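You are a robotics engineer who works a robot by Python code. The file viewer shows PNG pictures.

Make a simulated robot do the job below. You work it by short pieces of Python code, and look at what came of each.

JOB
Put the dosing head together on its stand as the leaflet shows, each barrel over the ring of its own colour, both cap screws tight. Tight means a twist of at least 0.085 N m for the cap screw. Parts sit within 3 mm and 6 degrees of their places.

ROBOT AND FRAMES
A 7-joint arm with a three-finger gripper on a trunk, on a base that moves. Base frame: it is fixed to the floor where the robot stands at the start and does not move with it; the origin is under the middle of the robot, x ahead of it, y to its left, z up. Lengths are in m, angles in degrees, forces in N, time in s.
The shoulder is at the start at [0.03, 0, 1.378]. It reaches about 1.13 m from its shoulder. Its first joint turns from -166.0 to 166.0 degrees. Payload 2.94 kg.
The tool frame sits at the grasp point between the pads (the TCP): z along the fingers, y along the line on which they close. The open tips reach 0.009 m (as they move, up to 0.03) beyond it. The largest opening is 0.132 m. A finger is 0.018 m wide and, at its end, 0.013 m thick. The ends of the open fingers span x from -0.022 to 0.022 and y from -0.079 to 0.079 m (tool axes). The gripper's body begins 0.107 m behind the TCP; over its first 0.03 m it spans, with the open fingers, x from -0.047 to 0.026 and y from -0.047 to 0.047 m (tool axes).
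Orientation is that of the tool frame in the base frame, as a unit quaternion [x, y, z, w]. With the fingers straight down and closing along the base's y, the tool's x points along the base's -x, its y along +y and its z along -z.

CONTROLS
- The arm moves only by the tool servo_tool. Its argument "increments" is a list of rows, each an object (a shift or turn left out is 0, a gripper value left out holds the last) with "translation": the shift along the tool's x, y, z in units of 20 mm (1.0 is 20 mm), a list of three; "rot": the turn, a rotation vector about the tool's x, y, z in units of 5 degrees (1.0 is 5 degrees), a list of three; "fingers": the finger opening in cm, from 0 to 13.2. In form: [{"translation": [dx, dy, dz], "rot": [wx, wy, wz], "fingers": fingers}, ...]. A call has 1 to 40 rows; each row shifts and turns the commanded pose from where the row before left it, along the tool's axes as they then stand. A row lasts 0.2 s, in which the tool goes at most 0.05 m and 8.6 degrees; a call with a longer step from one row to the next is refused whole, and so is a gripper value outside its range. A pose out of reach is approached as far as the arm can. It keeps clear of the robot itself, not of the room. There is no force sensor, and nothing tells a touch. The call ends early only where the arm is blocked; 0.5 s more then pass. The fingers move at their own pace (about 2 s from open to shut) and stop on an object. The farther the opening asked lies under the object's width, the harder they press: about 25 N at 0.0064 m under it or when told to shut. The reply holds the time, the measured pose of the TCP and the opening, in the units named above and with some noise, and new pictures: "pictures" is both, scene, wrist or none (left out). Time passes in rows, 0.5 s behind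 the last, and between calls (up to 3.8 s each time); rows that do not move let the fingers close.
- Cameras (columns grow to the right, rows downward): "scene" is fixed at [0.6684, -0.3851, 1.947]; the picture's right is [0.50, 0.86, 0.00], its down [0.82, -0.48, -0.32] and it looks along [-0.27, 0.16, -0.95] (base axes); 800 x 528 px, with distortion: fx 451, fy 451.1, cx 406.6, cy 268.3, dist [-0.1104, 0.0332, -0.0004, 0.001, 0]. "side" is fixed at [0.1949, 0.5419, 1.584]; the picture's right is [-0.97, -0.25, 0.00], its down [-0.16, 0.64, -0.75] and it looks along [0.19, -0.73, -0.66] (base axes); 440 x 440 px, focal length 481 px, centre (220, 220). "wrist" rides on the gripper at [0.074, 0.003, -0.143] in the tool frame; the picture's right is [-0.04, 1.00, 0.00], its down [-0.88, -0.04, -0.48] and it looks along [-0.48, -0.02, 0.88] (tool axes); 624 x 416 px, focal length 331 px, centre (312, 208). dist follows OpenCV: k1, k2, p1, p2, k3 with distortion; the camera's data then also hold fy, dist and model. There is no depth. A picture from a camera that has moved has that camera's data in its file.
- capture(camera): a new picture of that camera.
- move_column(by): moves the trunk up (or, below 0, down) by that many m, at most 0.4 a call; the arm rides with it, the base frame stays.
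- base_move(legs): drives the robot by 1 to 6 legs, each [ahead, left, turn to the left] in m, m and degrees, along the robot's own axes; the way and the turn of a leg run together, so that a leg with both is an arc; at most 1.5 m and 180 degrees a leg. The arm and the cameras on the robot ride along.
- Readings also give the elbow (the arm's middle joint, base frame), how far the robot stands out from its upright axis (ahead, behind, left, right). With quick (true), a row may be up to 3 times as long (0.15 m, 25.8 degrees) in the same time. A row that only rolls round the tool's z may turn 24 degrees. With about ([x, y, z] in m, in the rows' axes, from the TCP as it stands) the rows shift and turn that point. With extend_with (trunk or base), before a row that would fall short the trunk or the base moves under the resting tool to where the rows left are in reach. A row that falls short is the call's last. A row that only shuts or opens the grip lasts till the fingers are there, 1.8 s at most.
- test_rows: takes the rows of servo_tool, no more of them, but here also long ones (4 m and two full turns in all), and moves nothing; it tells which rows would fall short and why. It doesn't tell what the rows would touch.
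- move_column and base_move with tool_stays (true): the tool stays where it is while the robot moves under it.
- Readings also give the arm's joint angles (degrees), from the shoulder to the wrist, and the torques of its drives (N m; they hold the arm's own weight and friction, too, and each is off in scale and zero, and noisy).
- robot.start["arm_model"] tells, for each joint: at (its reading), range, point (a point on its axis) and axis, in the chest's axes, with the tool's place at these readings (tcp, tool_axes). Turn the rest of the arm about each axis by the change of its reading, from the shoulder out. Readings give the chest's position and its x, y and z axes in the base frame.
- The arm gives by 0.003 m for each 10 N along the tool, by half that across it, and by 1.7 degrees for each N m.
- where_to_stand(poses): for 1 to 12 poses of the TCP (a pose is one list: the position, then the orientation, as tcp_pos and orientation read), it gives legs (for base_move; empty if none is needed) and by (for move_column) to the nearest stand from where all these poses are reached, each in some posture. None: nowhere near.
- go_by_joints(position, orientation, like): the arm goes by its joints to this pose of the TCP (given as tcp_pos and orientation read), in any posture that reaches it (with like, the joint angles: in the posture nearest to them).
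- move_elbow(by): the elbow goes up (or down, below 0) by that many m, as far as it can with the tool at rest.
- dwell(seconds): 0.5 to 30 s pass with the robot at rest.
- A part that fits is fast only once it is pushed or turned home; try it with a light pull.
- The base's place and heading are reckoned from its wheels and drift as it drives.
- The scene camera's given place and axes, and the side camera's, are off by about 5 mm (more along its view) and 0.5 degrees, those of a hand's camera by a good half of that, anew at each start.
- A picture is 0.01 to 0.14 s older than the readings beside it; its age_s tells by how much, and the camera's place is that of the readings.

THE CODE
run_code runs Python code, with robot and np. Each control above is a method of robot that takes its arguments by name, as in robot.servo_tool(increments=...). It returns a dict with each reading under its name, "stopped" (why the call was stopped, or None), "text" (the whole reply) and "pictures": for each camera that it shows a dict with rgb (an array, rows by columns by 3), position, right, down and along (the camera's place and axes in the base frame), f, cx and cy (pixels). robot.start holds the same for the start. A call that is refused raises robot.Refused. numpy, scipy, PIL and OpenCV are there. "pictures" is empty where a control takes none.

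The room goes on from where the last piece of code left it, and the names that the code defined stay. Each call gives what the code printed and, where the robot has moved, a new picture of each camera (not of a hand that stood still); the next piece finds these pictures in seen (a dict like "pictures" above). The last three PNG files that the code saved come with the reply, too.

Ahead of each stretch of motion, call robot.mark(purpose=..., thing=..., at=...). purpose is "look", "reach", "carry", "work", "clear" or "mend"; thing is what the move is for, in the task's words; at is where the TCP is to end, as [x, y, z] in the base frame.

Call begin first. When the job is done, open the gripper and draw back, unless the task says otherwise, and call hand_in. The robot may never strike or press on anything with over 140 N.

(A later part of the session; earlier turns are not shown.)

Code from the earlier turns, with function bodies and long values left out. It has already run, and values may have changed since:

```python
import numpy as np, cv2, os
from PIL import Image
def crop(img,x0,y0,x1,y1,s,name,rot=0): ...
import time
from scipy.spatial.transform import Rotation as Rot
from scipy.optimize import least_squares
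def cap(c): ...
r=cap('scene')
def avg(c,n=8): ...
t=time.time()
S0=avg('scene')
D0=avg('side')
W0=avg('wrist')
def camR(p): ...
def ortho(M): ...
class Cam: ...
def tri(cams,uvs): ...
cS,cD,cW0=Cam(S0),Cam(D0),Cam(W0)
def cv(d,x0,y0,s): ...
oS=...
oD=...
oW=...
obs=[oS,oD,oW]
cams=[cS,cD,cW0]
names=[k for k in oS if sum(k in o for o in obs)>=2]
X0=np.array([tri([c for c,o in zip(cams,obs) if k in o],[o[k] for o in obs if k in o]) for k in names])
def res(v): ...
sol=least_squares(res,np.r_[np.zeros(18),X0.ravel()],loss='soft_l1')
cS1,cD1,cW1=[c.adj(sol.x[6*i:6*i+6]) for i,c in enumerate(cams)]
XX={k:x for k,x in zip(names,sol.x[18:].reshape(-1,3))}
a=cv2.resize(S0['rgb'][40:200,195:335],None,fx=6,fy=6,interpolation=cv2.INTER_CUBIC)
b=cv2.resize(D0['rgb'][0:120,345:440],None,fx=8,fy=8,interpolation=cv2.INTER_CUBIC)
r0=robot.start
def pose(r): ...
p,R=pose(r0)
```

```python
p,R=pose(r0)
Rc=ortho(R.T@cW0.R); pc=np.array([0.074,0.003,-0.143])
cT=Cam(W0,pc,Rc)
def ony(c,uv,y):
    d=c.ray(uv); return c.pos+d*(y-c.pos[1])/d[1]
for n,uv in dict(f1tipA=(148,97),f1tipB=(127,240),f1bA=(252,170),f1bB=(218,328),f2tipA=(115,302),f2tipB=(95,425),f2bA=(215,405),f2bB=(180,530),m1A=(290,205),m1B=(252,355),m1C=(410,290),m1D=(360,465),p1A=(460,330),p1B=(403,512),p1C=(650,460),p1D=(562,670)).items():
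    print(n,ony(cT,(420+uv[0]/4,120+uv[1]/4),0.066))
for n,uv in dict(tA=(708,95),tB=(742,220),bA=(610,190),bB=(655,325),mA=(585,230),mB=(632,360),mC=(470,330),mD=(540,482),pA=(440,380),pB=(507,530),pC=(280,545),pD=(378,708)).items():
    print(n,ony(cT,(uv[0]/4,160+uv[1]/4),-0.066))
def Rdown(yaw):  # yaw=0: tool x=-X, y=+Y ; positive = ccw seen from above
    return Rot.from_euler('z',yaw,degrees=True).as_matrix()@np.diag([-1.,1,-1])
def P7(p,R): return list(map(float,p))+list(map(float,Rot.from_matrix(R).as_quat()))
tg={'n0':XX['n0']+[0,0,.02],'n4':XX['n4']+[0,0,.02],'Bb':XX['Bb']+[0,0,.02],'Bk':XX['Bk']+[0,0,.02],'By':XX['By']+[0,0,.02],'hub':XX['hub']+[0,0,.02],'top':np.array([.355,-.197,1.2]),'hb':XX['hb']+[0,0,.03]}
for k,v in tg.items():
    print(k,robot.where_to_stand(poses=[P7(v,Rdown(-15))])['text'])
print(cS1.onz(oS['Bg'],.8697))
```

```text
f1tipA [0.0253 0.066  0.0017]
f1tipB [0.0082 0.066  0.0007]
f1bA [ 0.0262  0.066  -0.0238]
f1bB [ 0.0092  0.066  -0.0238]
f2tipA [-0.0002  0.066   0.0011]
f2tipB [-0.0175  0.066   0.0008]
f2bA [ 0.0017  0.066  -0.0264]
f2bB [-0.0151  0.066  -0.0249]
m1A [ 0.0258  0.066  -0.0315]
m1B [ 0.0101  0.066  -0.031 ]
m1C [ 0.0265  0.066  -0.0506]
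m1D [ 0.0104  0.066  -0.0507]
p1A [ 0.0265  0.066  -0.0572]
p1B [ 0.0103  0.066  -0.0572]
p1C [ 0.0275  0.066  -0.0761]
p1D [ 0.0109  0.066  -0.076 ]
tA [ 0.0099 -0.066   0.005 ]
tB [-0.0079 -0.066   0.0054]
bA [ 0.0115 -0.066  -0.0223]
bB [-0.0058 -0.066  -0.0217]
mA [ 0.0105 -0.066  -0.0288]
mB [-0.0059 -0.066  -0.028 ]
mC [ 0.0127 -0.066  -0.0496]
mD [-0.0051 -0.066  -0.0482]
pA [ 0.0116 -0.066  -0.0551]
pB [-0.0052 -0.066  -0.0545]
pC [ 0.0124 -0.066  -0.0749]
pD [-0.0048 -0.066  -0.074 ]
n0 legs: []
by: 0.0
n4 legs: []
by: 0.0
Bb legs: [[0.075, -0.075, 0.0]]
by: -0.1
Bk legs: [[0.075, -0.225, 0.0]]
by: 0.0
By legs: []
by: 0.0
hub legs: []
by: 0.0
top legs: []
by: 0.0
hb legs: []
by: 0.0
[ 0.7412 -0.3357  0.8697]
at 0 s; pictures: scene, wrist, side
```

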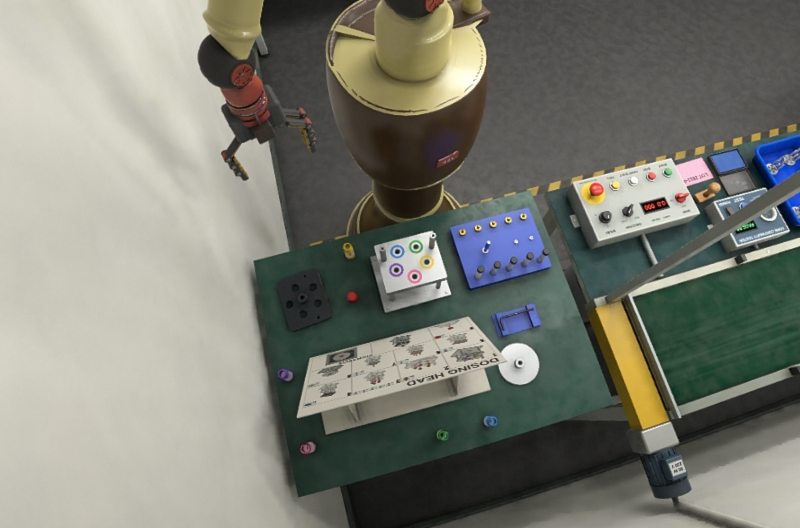

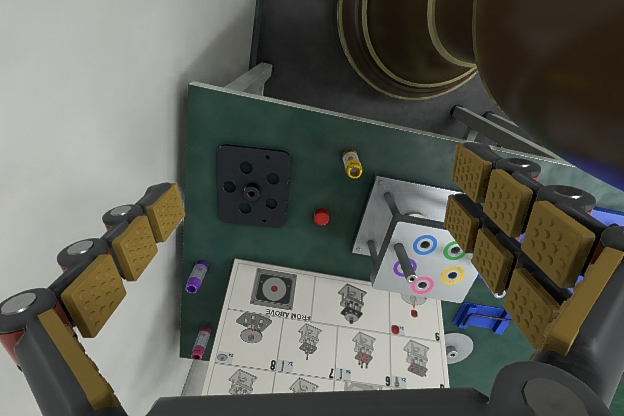

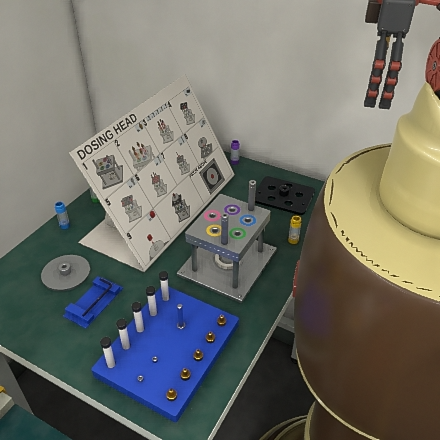

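```python
XX['Bg']=cS1.onz(oS['Bg'],.8697)
for uv in [(254,261),(298,496),(531,191),(614,405)]: print('table',cS1.onz(uv,.8))
for uv in [(273,80),(283,170),(294,248),(349,490),(353,525)]: print('wall foot',cS1.onz(uv,0))
for uv in [(258,0),(250,64)]: print('wall foot W',cW1.onz(uv,0),cW1.onz(uv,.1))
AM=robot.start['arm_model']
def fk(q,chest=None,axes=None,full=False):
    T=np.eye(4); pts=[]
    for i in range(7):
        a=np.array(AM['axis'][i]);a/=np.linalg.norm(a);pt=np.array(AM['point'][i])
        pts.append(T[:3,:3]@pt+T[:3,3])
        M=np.eye(4);M[:3,:3]=Rot.from_rotvec(a*np.radians(q[i]-AM['at'][i])).as_matrix();M[:3,3]=pt-M[:3,:3]@pt
        T=T@M
    p=T[:3,:3]@AM['tcp']+T[:3,3];R=T[:3,:3]@np.array(AM['tool_axes']).T
    if chest is not None:
        A=np.eye(3) if axes is None else np.array(axes).T
        p=A@p+chest;R=A@R;pts=[A@x+chest for x in pts]
    return (p,R,np.array(pts)) if full else (p,R)
print(fk(r0['joint angles'],r0['chest position'],r0['chest axes'],True))
def ik(p,R,chest,q0):
    lo,hi=np.array(AM['range']).T
    def f(q):
        a,b=fk(q,chest); return np.r_[(a-p)*1000,Rot.from_matrix(b@R.T).as_rotvec()*300,(q[2]-q0[2])*.01]
    s=least_squares(f,np.clip(q0,lo+.1,hi-.1),bounds=(lo,hi)); return s.x,np.linalg.norm(s.fun[:6])
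for ch in [(0,0,1.377),(-.038,-.145,1.377),(-.02,-.16,1.377),(-.02,-.16,1.28)]:
    print('chest',ch)
    for k,yaw in [('n0',-15),('n4',-15),('hb',-15),('By',-15),('Bp',-15),('Bk',75),('Bg',75),('Bb',75),('disc',-15)]:
        az=np.degrees(np.arctan2(XX[k][1]-ch[1],XX[k][0]-ch[0]-.03))
        q,e=ik(XX[k]+[0,0,.015],Rdown(yaw),np.array(ch),np.array([-az,20,30,80,0,50,az-yaw]))
        print(k,np.round(q),round(e,1),fk(q,np.array(ch),full=True)[2][3])
crop(S0['rgb'],230,0,560,300,3,'a.png')
```

```text
table [ 0.0996 -0.5462  0.8   ]
table [ 0.6934 -0.7043  0.8   ]
table [0.3071 0.2353 0.8   ]
table [0.906  0.0744 0.8   ]
wall foot [-1.2197 -0.1489 -0.    ]
wall foot [-0.6655 -0.3365  0.    ]
wall foot [-0.2565 -0.4672  0.    ]
wall foot [ 0.792  -0.7353  0.    ]
wall foot [ 0.9155 -0.7848  0.    ]
wall foot W [-0.0595 -0.5368  0.    ] [-0.0522 -0.5237  0.1   ]
wall foot W [ 0.1372 -0.5909  0.    ] [ 0.1296 -0.5736  0.1   ]
(array([ 0.1082, -0.3649,  1.1817]), array([[-1.    , -0.0001,  0.0004],
       [-0.0001,  1.    , -0.0017],
       [-0.0004, -0.0017, -1.    ]]), array([[ 0.0293, -0.0003,  1.1999],
       [ 0.0293, -0.0004,  1.3779],
       [ 0.0245,  0.0218,  1.6003],
       [ 0.0544, -0.1167,  1.7782],
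       [ 0.0767, -0.2195,  1.6881],
       [ 0.108 , -0.3645,  1.4497],
       [ 0.1081, -0.3646,  1.3797]]))
chest (0, 0, 1.377)
n0 [  4.  49.  30. 120.  -0. -19.  11.] 0.0 [ 0.4236 -0.0258  1.5271]
n4 [-24.  47.  30. 111.  -1.  -8.  39.] 0.0 [0.3876 0.1586 1.5383]
hb [  36.   25.   44.  111.  151.    0. -172.] 0.0 [ 0.2849 -0.1871  1.6204]
By [ 58.  43.  30. 114.   0.  -8. -43.] 0.0 [ 0.2296 -0.3187  1.5671]
Bp [ 56.  62.  30.  48.   0.  41. -41.] 0.0 [ 0.2632 -0.3449  1.4378]
Bk [  47.  105.  -11.   16.    0.   68. -122.] 12.8 [ 0.3253 -0.3172  1.262 ]
Bg [  25.   74.   30.   20.    0.   56. -100.] 0.0 [ 0.4099 -0.1787  1.3469]
Bb [ 17.  71.  30.  27.   0.  53. -92.] 0.0 [ 0.4337 -0.12    1.3708]
disc [ 7. 62. 30. 57.  0. 31.  8.] 0.0 [ 0.4447 -0.0475  1.4369]
chest (-0.038, -0.145, 1.377)
n0 [-20.  47.  30. 113.  -1. -10.  36.] 0.0 [ 0.3583 -0.007   1.5373]
n4 [-38.  49.  30.  95.   1.   6.  52.] 0.0 [0.303  0.0988 1.5297]
hb [ 12.  34.  30. 123.  -1.  -7.   4.] 0.0 [ 0.3288 -0.2136  1.6223]
By [ 35.  45.  30. 125.  -0. -20. -20.] 0.0 [ 0.304  -0.3652  1.5553]
Bp [ 46.  53.  30.  70.   0.  27. -31.] 0.0 [ 0.2739 -0.4326  1.5002]
Bk [  38.   72.   30.   23.    0.   55. -113.] 0.0 [ 0.3246 -0.4019  1.3574]
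Bg [ 14.  70.  30.  27.   0.  52. -89.] 0.0 [ 0.4004 -0.2481  1.3725]
Bb [  6.  73.  30.  22.   0.  55. -81.] 0.0 [ 0.4109 -0.1854  1.3545]
disc [-5. 65. 30. 47.  0. 37. 20.] 0.0 [ 0.4108 -0.1035  1.4088]
chest (-0.02, -0.16, 1.377)
n0 [-24.  48.  30. 114.  -0. -12.  39.] 0.0 [ 0.3681 -0.0005  1.5362]
n4 [-40.  48.  30.  96.   1.   6.  54.] 0.0 [0.3087 0.0984 1.5306]
hb [ 10.  35.  30. 126.  -0. -10.   6.] 0.0 [ 0.3498 -0.2169  1.6212]
By [ 35.  46.  30. 128.  -0. -23. -20.] 0.0 [ 0.3263 -0.38    1.5477]
Bp [ 46.  51.  30.  75.   0.  24. -31.] 0.0 [ 0.2881 -0.4459  1.5121]
Bk [  38.   67.   30.   34.    0.   49. -113.] 0.0 [ 0.343  -0.4166  1.3943]
Bg [ 14.  66.  30.  36.   0.  47. -89.] 0.0 [ 0.4191 -0.2575  1.4023]
Bb [  5.  68.  30.  32.   0.  50. -80.] 0.0 [ 0.4302 -0.1932  1.3868]
disc [-7. 64. 30. 52.  0. 35. 22.] 0.0 [ 0.4265 -0.1085  1.4223]
chest (-0.02, -0.16, 1.28)
n0 [ -24.   23.   44.  113.  164.    0. -125.] 0.0 [ 0.2904 -0.0345  1.5368]
n4 [-40.  35.  30. 103.   0.  12.  55.] 0.0 [0.2747 0.0693 1.519 ]
hb [ 10.  17.  30. 131.   2.   2.   3.] 0.0 [ 0.2604 -0.2013  1.6183]
By [ 35.  28.  30. 135.  -0. -13. -20.] 0.0 [ 0.2665 -0.3382  1.5639]
Bp [ 46.  40.  30.  80.   0.  30. -31.] 0.0 [ 0.2646 -0.4218  1.4905]
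Bk [  38.   56.   30.   42.    0.   51. -113.] 0.0 [ 0.3343 -0.4099  1.3782]
Bg [ 14.  55.  30.  44.   0.  50. -89.] 0.0 [ 0.4072 -0.2545  1.3851]
Bb [  5.  57.  30.  40.   0.  52. -80.] 0.0 [ 0.4205 -0.1924  1.3718]
disc [-7. 52. 30. 60.  0. 38. 22.] 0.0 [ 0.4097 -0.1105  1.4071]
at 0 s; pictures: a.png
```

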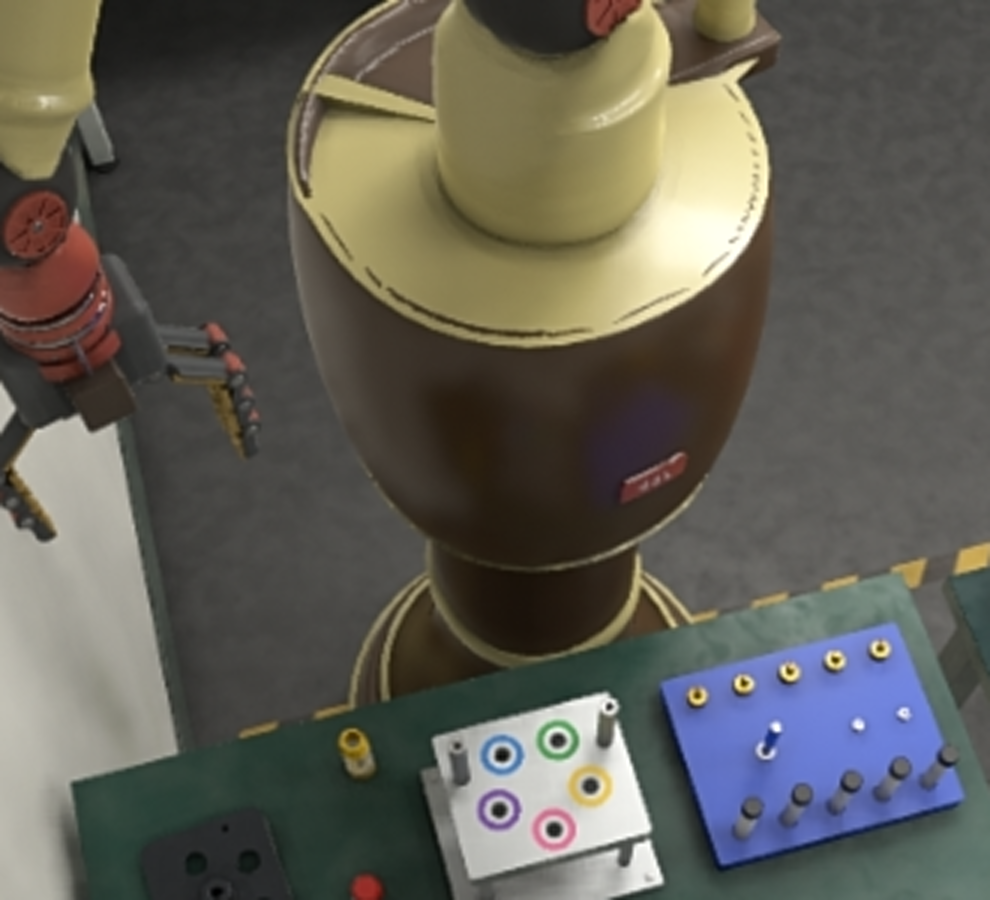

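```python
TA=np.radians(-15.0); U=np.array([np.cos(TA),np.sin(TA),0]); V=np.array([-np.sin(TA),np.cos(TA),0]); Z=np.array([0,0,1.])
def T(u,v,z): return u*U+v*V+z*Z
def toT(p): p=np.array(p); return np.stack([p@U,p@V,p@Z],-1)
class St: pass
G=St(); G.p=np.array([0.1091,-0.3655,1.180]); G.R=Rdown(0); G.f=13.2; G.log=[]; G.last=r0; G.views=[]
from scipy.spatial.transform import Slerp
from scipy.interpolate import CubicSpline
def rows_from(poses,p,R,fs):
    rows=[]
    for (pp,RR),f in zip(poses,fs):
        t=R.T@(pp-p)/0.02; w=np.degrees(Rot.from_matrix(R.T@RR).as_rotvec())/5
        d={'translation':[float(x) for x in t],'rot':[float(x) for x in w]}
        if f is not None: d['fingers']=float(f)
        rows.append(d); p,R=pp,RR
    return rows
def plan(way,v=0.18,w=35.,blend=0.03,nmin=1,p0=None,R0=None):
    """way: list of (pos,R or None); corners rounded; eased speed"""
    p0=G.p if p0 is None else p0; R0=G.R if R0 is None else R0
    ps=[np.array(p0,float)];Rs=[R0]
    for a,b in way: ps.append(np.array(a,float)); Rs.append(Rs[-1] if b is None else b)
    ang=[np.degrees(Rot.from_matrix(Rs[i].T@Rs[i+1]).magnitude()) for i in range(len(ps)-1)]
    dur=[max(np.linalg.norm(ps[i+1]-ps[i])/v,ang[i]/w,1e-4) for i in range(len(ps)-1)]
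    tt=np.r_[0,np.cumsum(dur)]; ps=np.array(ps)
    sl=Slerp(tt,Rot.from_matrix(Rs))
    def lin(t): return np.array([np.interp(t,tt,ps[:,k]) for k in range(3)])
    def pos(t):
        for i in range(1,len(tt)-1):
            b=min(blend/v,dur[i-1]/2,dur[i]/2)
            if b>0 and abs(t-tt[i])<b:
                s=(t-tt[i]+b)/(2*b); return (1-s)**2*lin(tt[i]-b)+2*s*(1-s)*ps[i]+s*s*lin(tt[i]+b)
        return lin(t)
    n=max(nmin,int(np.ceil(tt[-1]/0.2+(1.5 if tt[-1]>0.15 else 0))))
    wt=np.minimum(1,np.minimum((np.arange(n)+1)/2.3,(n-np.arange(n))/2.8)); s=np.cumsum(wt)/wt.sum()*tt[-1]; s=np.minimum(s,tt[-1])
    return [(pos(t),sl(t).as_matrix()) for t in s]
def report(r):
    p,R=pose(r); e=(p-G.p)*1e3; a=np.degrees(Rot.from_matrix(R@G.R.T).as_rotvec())
    s=f"t={r['time']} stop={r['stopped']} cmdT={toT(G.p)} err(uvz mm)={np.round(toT(e),1)} rot={np.round(toT(a),2)} gap={r['finger_gap']} q={r['joint angles']} tau={r['joint torques']}"
    w=r.get('pictures',{}).get('wrist')
    if w is not None: s+=f" camInTool={np.round(R.T@(w['position']-p)*1e3,1)}"
    print(s)
def run(poses,fs=None,pictures='wrist',quiet=False):
    if fs is None or np.isscalar(fs): fs=[fs]+[None]*(len(poses)-1)
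    for i in range(0,len(poses),40):
        ch=poses[i:i+40]; rows=rows_from(ch,G.p,G.R,fs[i:i+40])
        r=robot.servo_tool(increments=rows,pictures=pictures if i+40>=len(poses) else 'none')
        G.p,G.R=ch[-1]; G.last=r
        G.log.append(dict(p=G.p.copy(),R=G.R.copy(),r={k:v for k,v in r.items() if k!='pictures'},cam={k:v for k,v in r['pictures'].get('wrist',{}).items() if k!='rgb'}))
        if r['stopped']:
            print('STOPPED',r['text']); report(r); G.p,G.R=pose(r); return r
    if not quiet: report(r)
    return r
def go(way,f=None,pictures='wrist',quiet=False,**k): return run(plan(way,**k),f,pictures,quiet)
def test(way,**k):
    ps=plan(way,**k); ps=ps[::max(1,int(np.ceil(len(ps)/39)))]+[ps[-1]]
    print(robot.test_rows(increments=rows_from(ps,G.p,G.R,[None]*len(ps)))['text'])
def view(name=None,n=4):
    p=avg('wrist',n); c=Cam(p); c.f32=p['f32']; c.cmd=(G.p.copy(),G.R.copy()); c.meas=pose(G.last); c.gap=G.last['finger_gap']; c.q=G.last['joint angles']; c.name=name
    G.views.append(c); return c
tgt=T(0.40,-0.18,1.09)
test([(tgt,Rdown(-15))])
robot.mark(purpose='reach',thing='first nozzle (passing the leaflet)',at=list(tgt))
r=go([(tgt,Rdown(-15))])
print(r['text'])
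v1=view('leaflet')
crop(v1.rgb,60,150,560,416,3,'a.png',2)
```

```text
every row is in reach
t=3.0 stop=None cmdT=[ 0.4  -0.18  1.09] err(uvz mm)=[0.7 3.  3.6] rot=[0.08 0.24 0.07] gap=0.1321 q=[41.6, 6.1, 39.3, 111.6, -0.1, 22.9, -26.6] tau=[0.37, -17.78, -17.21, -6.93, 0.21, 0.16, -0.11] camInTool=[  74.4    2.7 -142.8]
time: 3.0
tcp_pos: [0.3412, -0.2747, 1.0936]
orientation: [0.13, 0.992, 0.001, -0.002]
finger_gap: 0.1321
joint angles: [41.6, 6.1, 39.3, 111.6, -0.1, 22.9, -26.6]
joint torques: [0.37, -17.78, -17.21, -6.93, 0.21, 0.16, -0.11]
elbow: [0.1868, -0.1413, 1.7245]
joints allow a turn about the tool's z of: [190.0, -140.0]
trunk travel left (down, up): [-0.441, 0.099]
robot x, y, heading: [0.001, -0.0005, 0.0]
stands out: [0.407, 0.27, 0.27, 0.362]
chest position: [0.0036, -0.0007, 1.3761]
chest axes: [[1.0, 0.0, -0.0029], [0.0, 1.0, 0.0011], [0.0029, -0.0011, 1.0]]
at 3 s; pictures: scene, wrist, side, a.png
```

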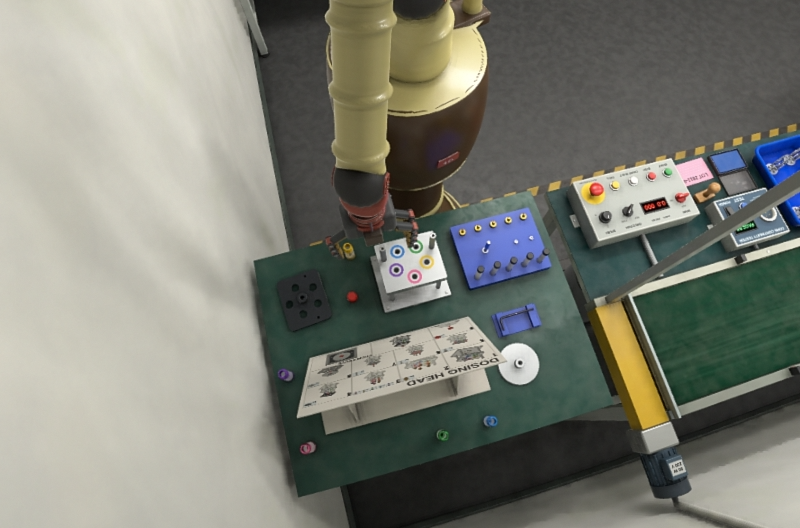

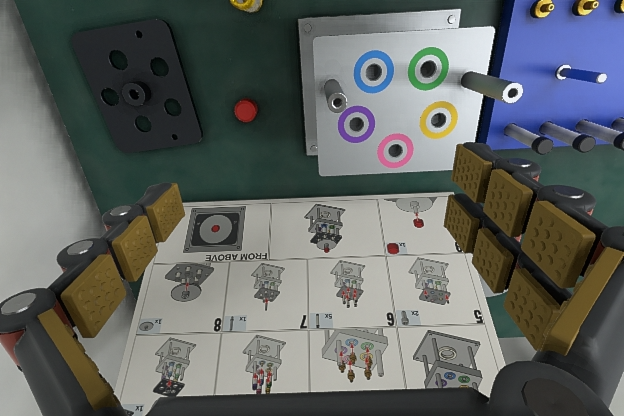

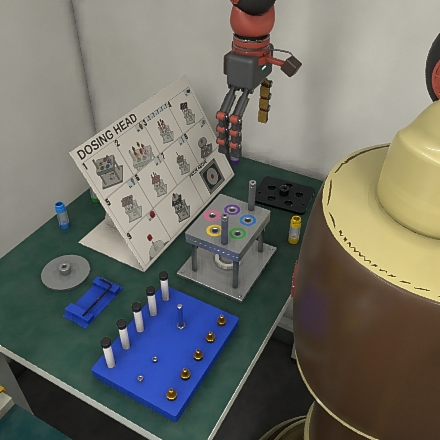

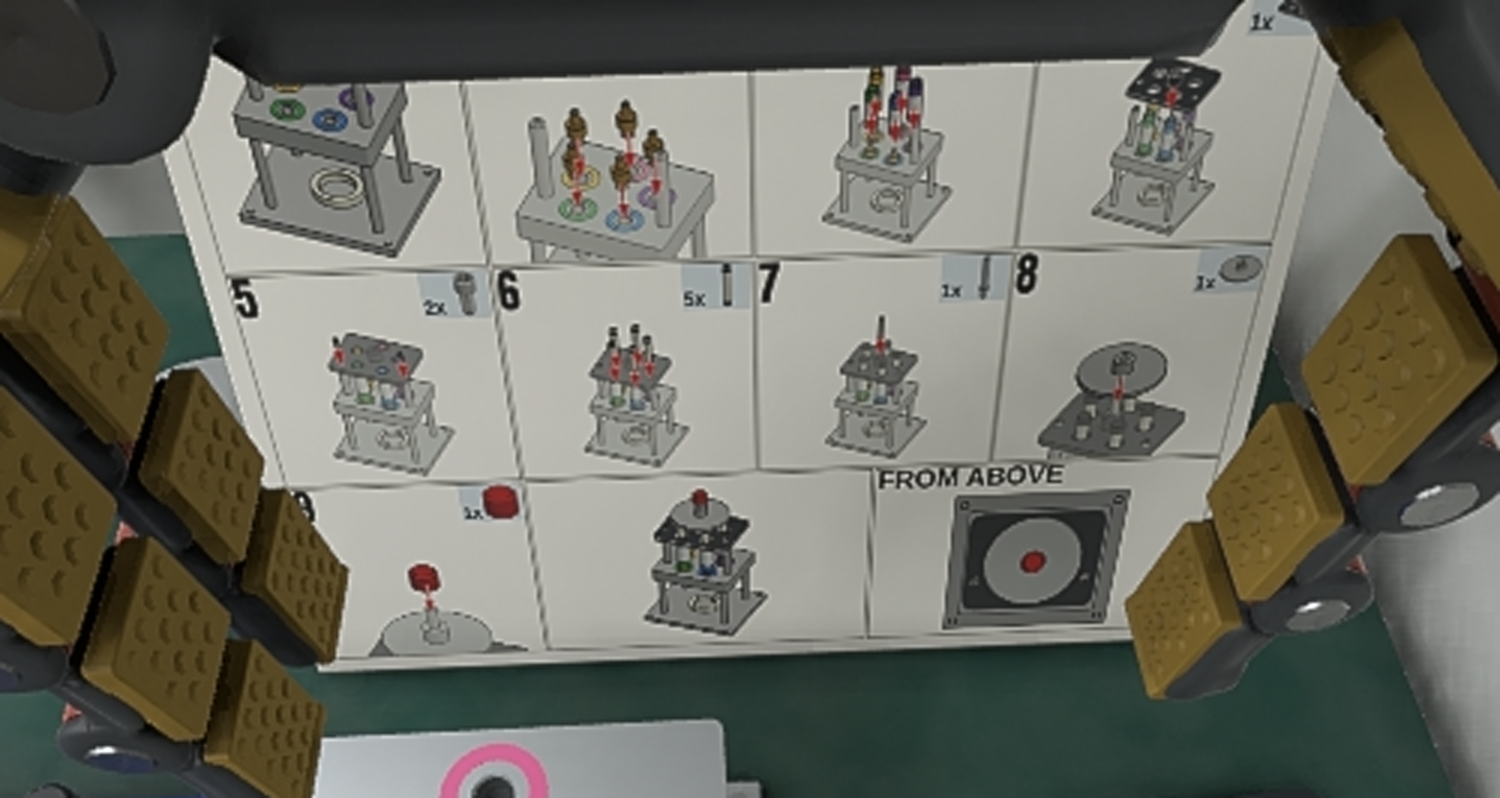

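```python
v1=view('leaflet',10); G.views.pop(-2)
crop(v1.rgb,130,320,410,400,5,'a.png',2)
crop(v1.rgb,130,245,490,340,4,'b.png',2)
crop(v1.rgb,290,0,624,185,4,'c.png')
```

```text
at 3 s; pictures: a.png, b.png, c.png
```

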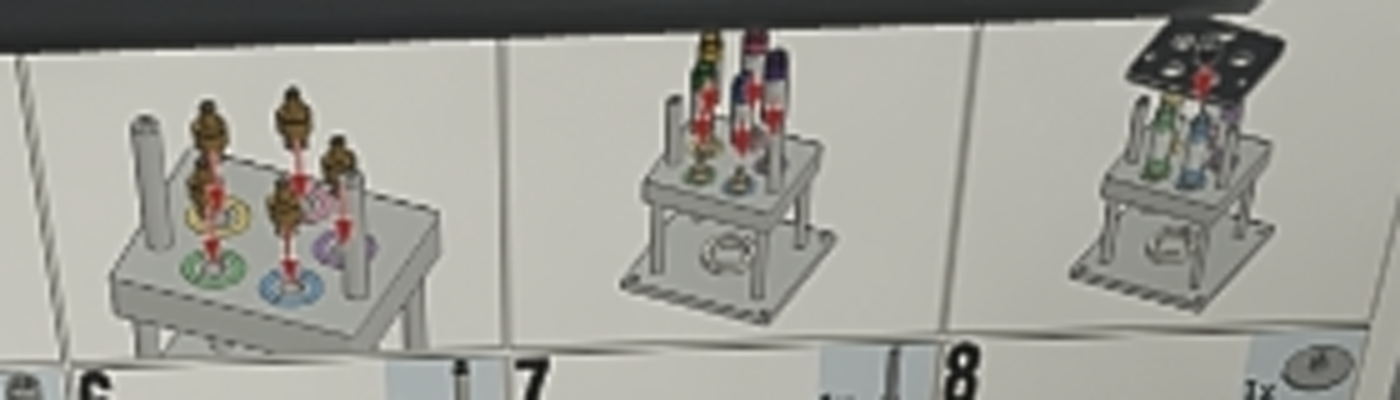

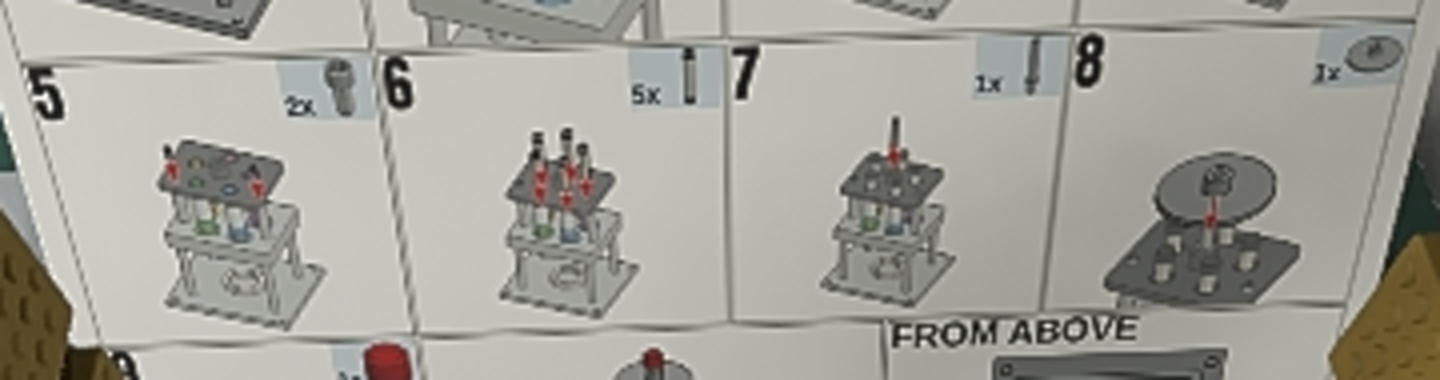

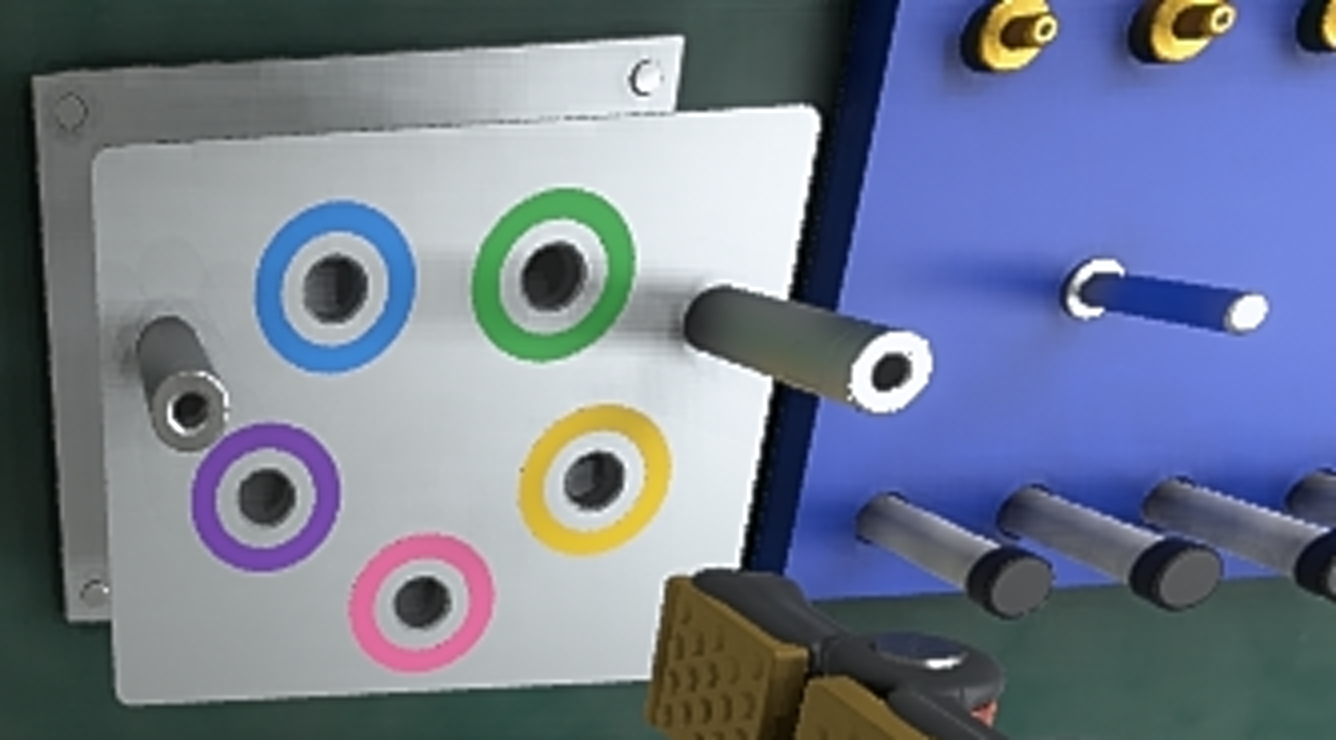

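```python
robot.mark(purpose='reach',thing='first nozzle (stand from which all parts are in reach)',at=[float(x) for x in G.p])
r=robot.base_move(legs=[[-0.035,-0.148,0]],tool_stays=True); print(r['text'])
r=robot.move_column(by=-0.17,tool_stays=True); print(r['text']); G.last=r; report(r)
v2=view('after base',6)
print(v1.pos,v2.pos)
```

```text
time: 6.8
tcp_pos: [0.3427, -0.2736, 1.0913]
orientation: [0.131, 0.991, 0.0, -0.002]
finger_gap: 0.1321
joint angles: [20.1, 1.3, 41.2, 117.9, -0.1, 19.6, -5.0]
joint torques: [0.01, -16.44, -15.47, -5.92, 0.21, -0.06, -0.01]
elbow: [0.1713, -0.2121, 1.7405]
trunk travel left (down, up): [-0.441, 0.099]
robot x, y, heading: [-0.0328, -0.1445, -0.1]
stands out: [0.437, 0.284, 0.27, 0.27]
chest position: [-0.0302, -0.1473, 1.3772]
chest axes: [[1.0, -0.0009, -0.0032], [0.0009, 1.0, 0.0], [0.0032, 0.0, 1.0]]
time: 14.3
tcp_pos: [0.3429, -0.2737, 1.0913]
orientation: [0.131, 0.991, 0.0, -0.002]
finger_gap: 0.1321
joint angles: [20.1, -15.8, 34.6, 117.5, -0.1, 43.8, -5.1]
joint torques: [0.29, -11.06, -16.24, -11.08, 0.11, -0.02, -0.03]
elbow: [0.044, -0.1649, 1.6299]
trunk travel left (down, up): [-0.271, 0.269]
robot x, y, heading: [-0.0328, -0.1444, -0.1]
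stands out: [0.44, 0.284, 0.27, 0.27]
chest position: [-0.0304, -0.1463, 1.2188]
chest axes: [[1.0, -0.0009, -0.0024], [0.0009, 1.0, -0.0002], [0.0024, 0.0002, 1.0]]
t=14.3 stop=None cmdT=[ 0.4  -0.18  1.09] err(uvz mm)=[2.1 4.4 1.3] rot=[-0.03  0.23 -0.06] gap=0.1321 q=[20.1, -15.8, 34.6, 117.5, -0.1, 43.8, -5.1] tau=[0.29, -11.06, -16.24, -11.08, 0.11, -0.02, -0.03]
[ 0.2705 -0.2533  1.2367] [ 0.2711 -0.2508  1.2363]
at 14 s; pictures: scene, wrist, side
```

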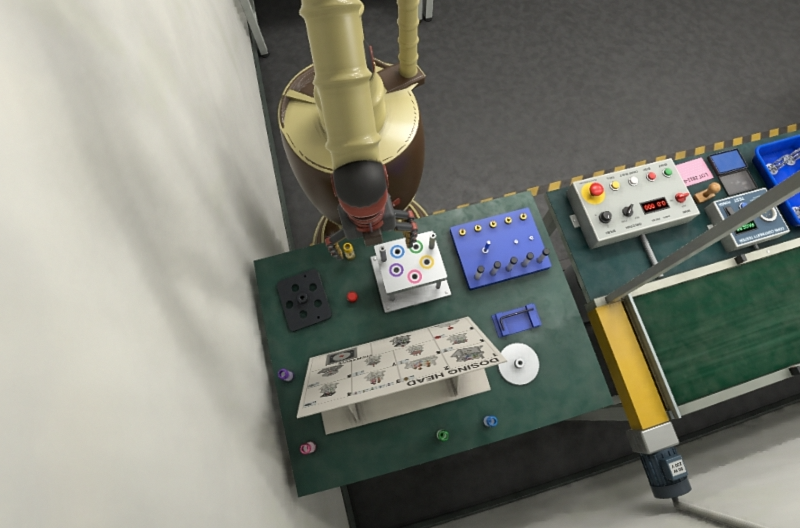

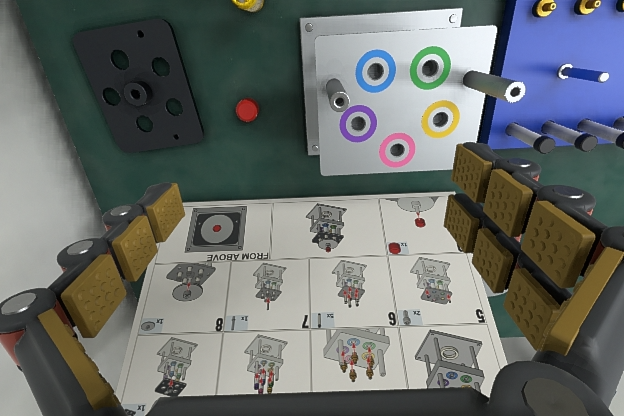

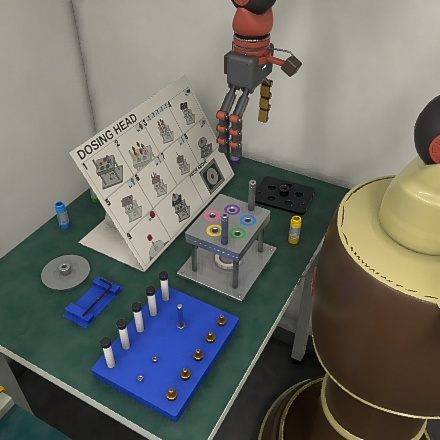

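```python
G.p=np.array([0.3429,-0.2737,1.0913])
n0=toT(XX['n0']); print(n0)
robot.mark(purpose='reach',thing='first nozzle',at=[float(x) for x in XX['n0']+[0,0,.015]])
r=go([(T(0.35,-0.02,1.07),Rdown(-15))],f=3.0); v3=view('way1')
r=go([(T(0.325,0.06,1.05),None),(T(n0[0],n0[1],0.92),None)]); v4=view('way2')
Image.fromarray(cv2.resize(v3.rgb,None,fx=2,fy=2,interpolation=cv2.INTER_CUBIC)).save('a.png')
Image.fromarray(cv2.resize(v4.rgb,None,fx=2,fy=2,interpolation=cv2.INTER_CUBIC)).save('b.png')
```

```text
[0.3204 0.0657 0.8408]
t=16.8 stop=None cmdT=[ 0.35 -0.02  1.07] err(uvz mm)=[ 0.6 -1.5  2.8] rot=[-0.17  0.44 -0.06] gap=0.0306 q=[-6.1, -18.9, 35.8, 121.7, -0.1, 41.8, 21.2] tau=[0.37, -9.53, -15.17, -10.68, 0.03, 0.03, 0.08] camInTool=[  75.9    2.9 -142. ]
t=18.9 stop=None cmdT=[0.3204 0.0657 0.92  ] err(uvz mm)=[-1.4  0.7 -0.6] rot=[-0.29  0.42 -0.17] gap=0.0306 q=[-21.3, -4.1, 48.5, 115.7, 0.0, 20.3, 36.4] tau=[0.23, -14.9, -16.22, -6.1, 0.17, -0.05, -0.05] camInTool=[  75.2    2.  -143.6]
at 19 s; pictures: scene, wrist, side, a.png, b.png
```

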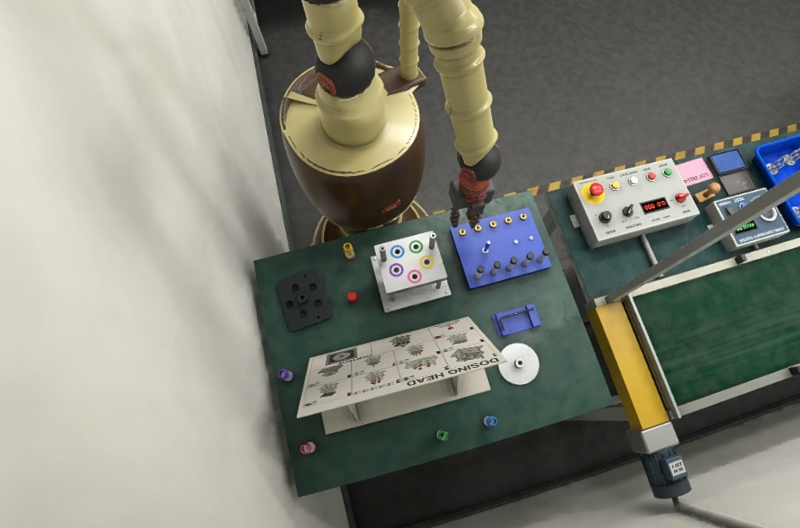

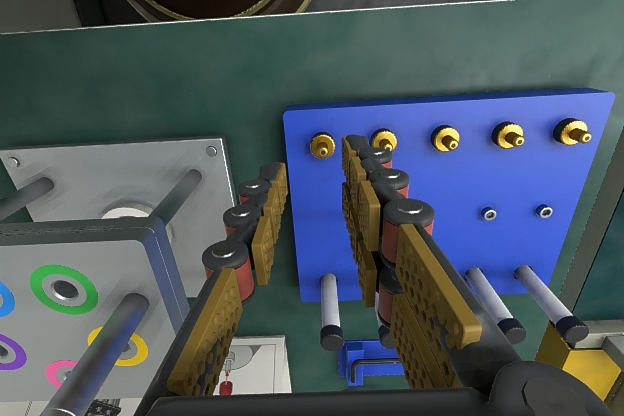

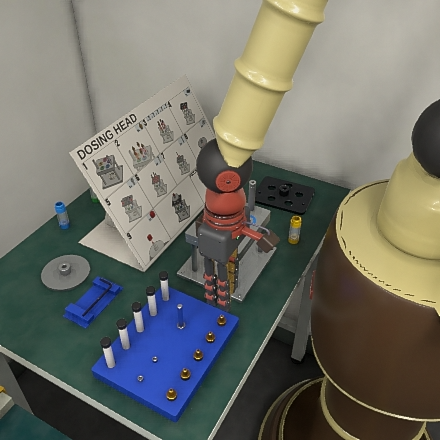

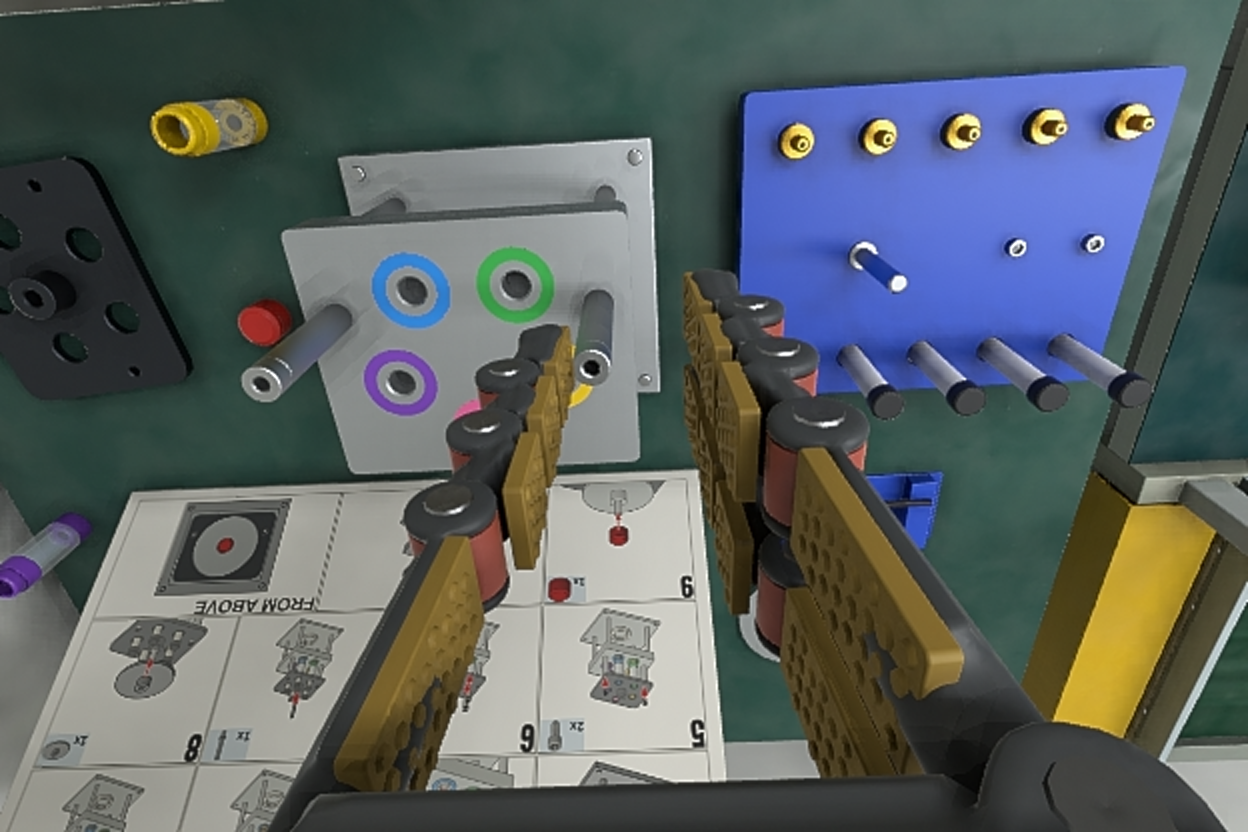

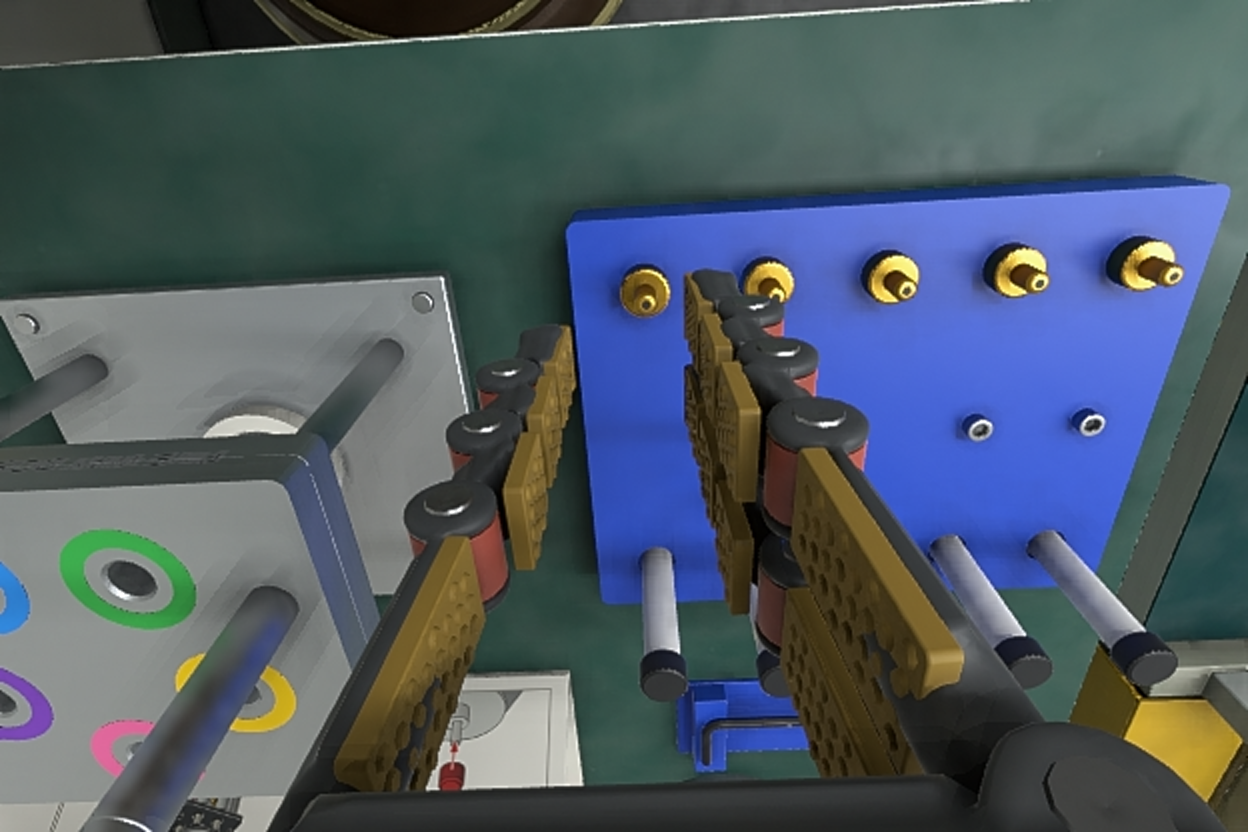

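```python
pcN=np.array([0.074,0.003,-0.143])
for c in G.views:
    p,R=c.meas; pcmd,Rcmd=c.cmd
    print(c.name,'camInMeas',np.round(R.T@(c.pos-p)*1e3,2),'camInCmd',np.round(Rcmd.T@(c.pos-pcmd)*1e3,2),'Rc in meas',np.round(np.degrees(Rot.from_matrix(R.T@c.R@Rc.T).as_rotvec()),3),'in cmd',np.round(np.degrees(Rot.from_matrix(Rcmd.T@c.R@Rc.T).as_rotvec()),3))
for l in G.log:
    r=l['r']; p,R=fk(r['joint angles'],r['chest position'],r['chest axes']); pm,Rm=pose(r)
    pcam=l['cam']['position']-ortho(camR(l['cam']))@Rc.T@pcN
    print(np.round((p-l['p'])*1e3,1),np.round((pm-l['p'])*1e3,1),np.round((pcam-l['p'])*1e3,1),l['cam']['position'],r['chest position'],r['chest axes'][2],np.round(np.degrees(Rot.from_matrix(R@l['R'].T).as_rotvec()),2))
print(v4.pos, [robot.capture(camera='wrist')['pictures']['wrist']['position'] for i in range(3)])
crop(v4.rgb,270,100,624,260,4,'a.png')
crop(v3.rgb,100,20,624,240,3,'b.png')
crop(v2.rgb,290,0,624,185,4,'c.png')
```

```text
leaflet camInMeas [  74.43    2.67 -142.78] camInCmd [  73.16    5.34 -146.7 ] Rc in meas [ 0.057  0.09  -0.035] in cmd [-0.027  0.332 -0.103]
after base camInMeas [  75.86    3.38 -144.7 ] camInCmd [  73.23    7.91 -146.3 ] Rc in meas [-0.089  0.123 -0.101] in cmd [-0.059  0.35  -0.041]
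way1 camInMeas [  75.94    2.94 -142.03] camInCmd [  74.23    1.96 -145.4 ] Rc in meas [-0.053  0.074  0.049] in cmd [0.12  0.514 0.109]
way2 camInMeas [  75.15    1.98 -143.56] camInCmd [  75.45    3.64 -143.5 ] Rc in meas [-0.045  0.124 -0.061] in cmd [0.242 0.548 0.113]
[0.  4.8 4.6] [1.4 2.7 3.6] [0.7 2.5 3.3] [ 0.2705 -0.2533  1.2367] [0.0036, -0.0007, 1.3761] [0.0029, -0.0011, 1.0] [-0.12  0.06  0.1 ]
[-1.8  1.   3.2] [ 0.2 -1.6  2.8] [-1.9 -1.   1.7] [ 0.2617 -0.0888  1.2154] [-0.0302, -0.1455, 1.2094] [0.0022, 0.001, 1.0] [-0.25  0.46 -0.07]
[-5.9  2.   1.6] [-1.1  1.  -0.6] [-2.8  0.6 -0.2] [0.2546 0.0036 1.0635] [-0.0317, -0.1446, 1.21] [0.003, 0.0019, 1.0] [-0.34  0.49 -0.15]
[0.2546 0.0036 1.0635] [array([0.2546, 0.0036, 1.0635]), array([0.2546, 0.0036, 1.0635]), array([0.2546, 0.0036, 1.0635])]
at 19 s; pictures: a.png, b.png, c.png
```

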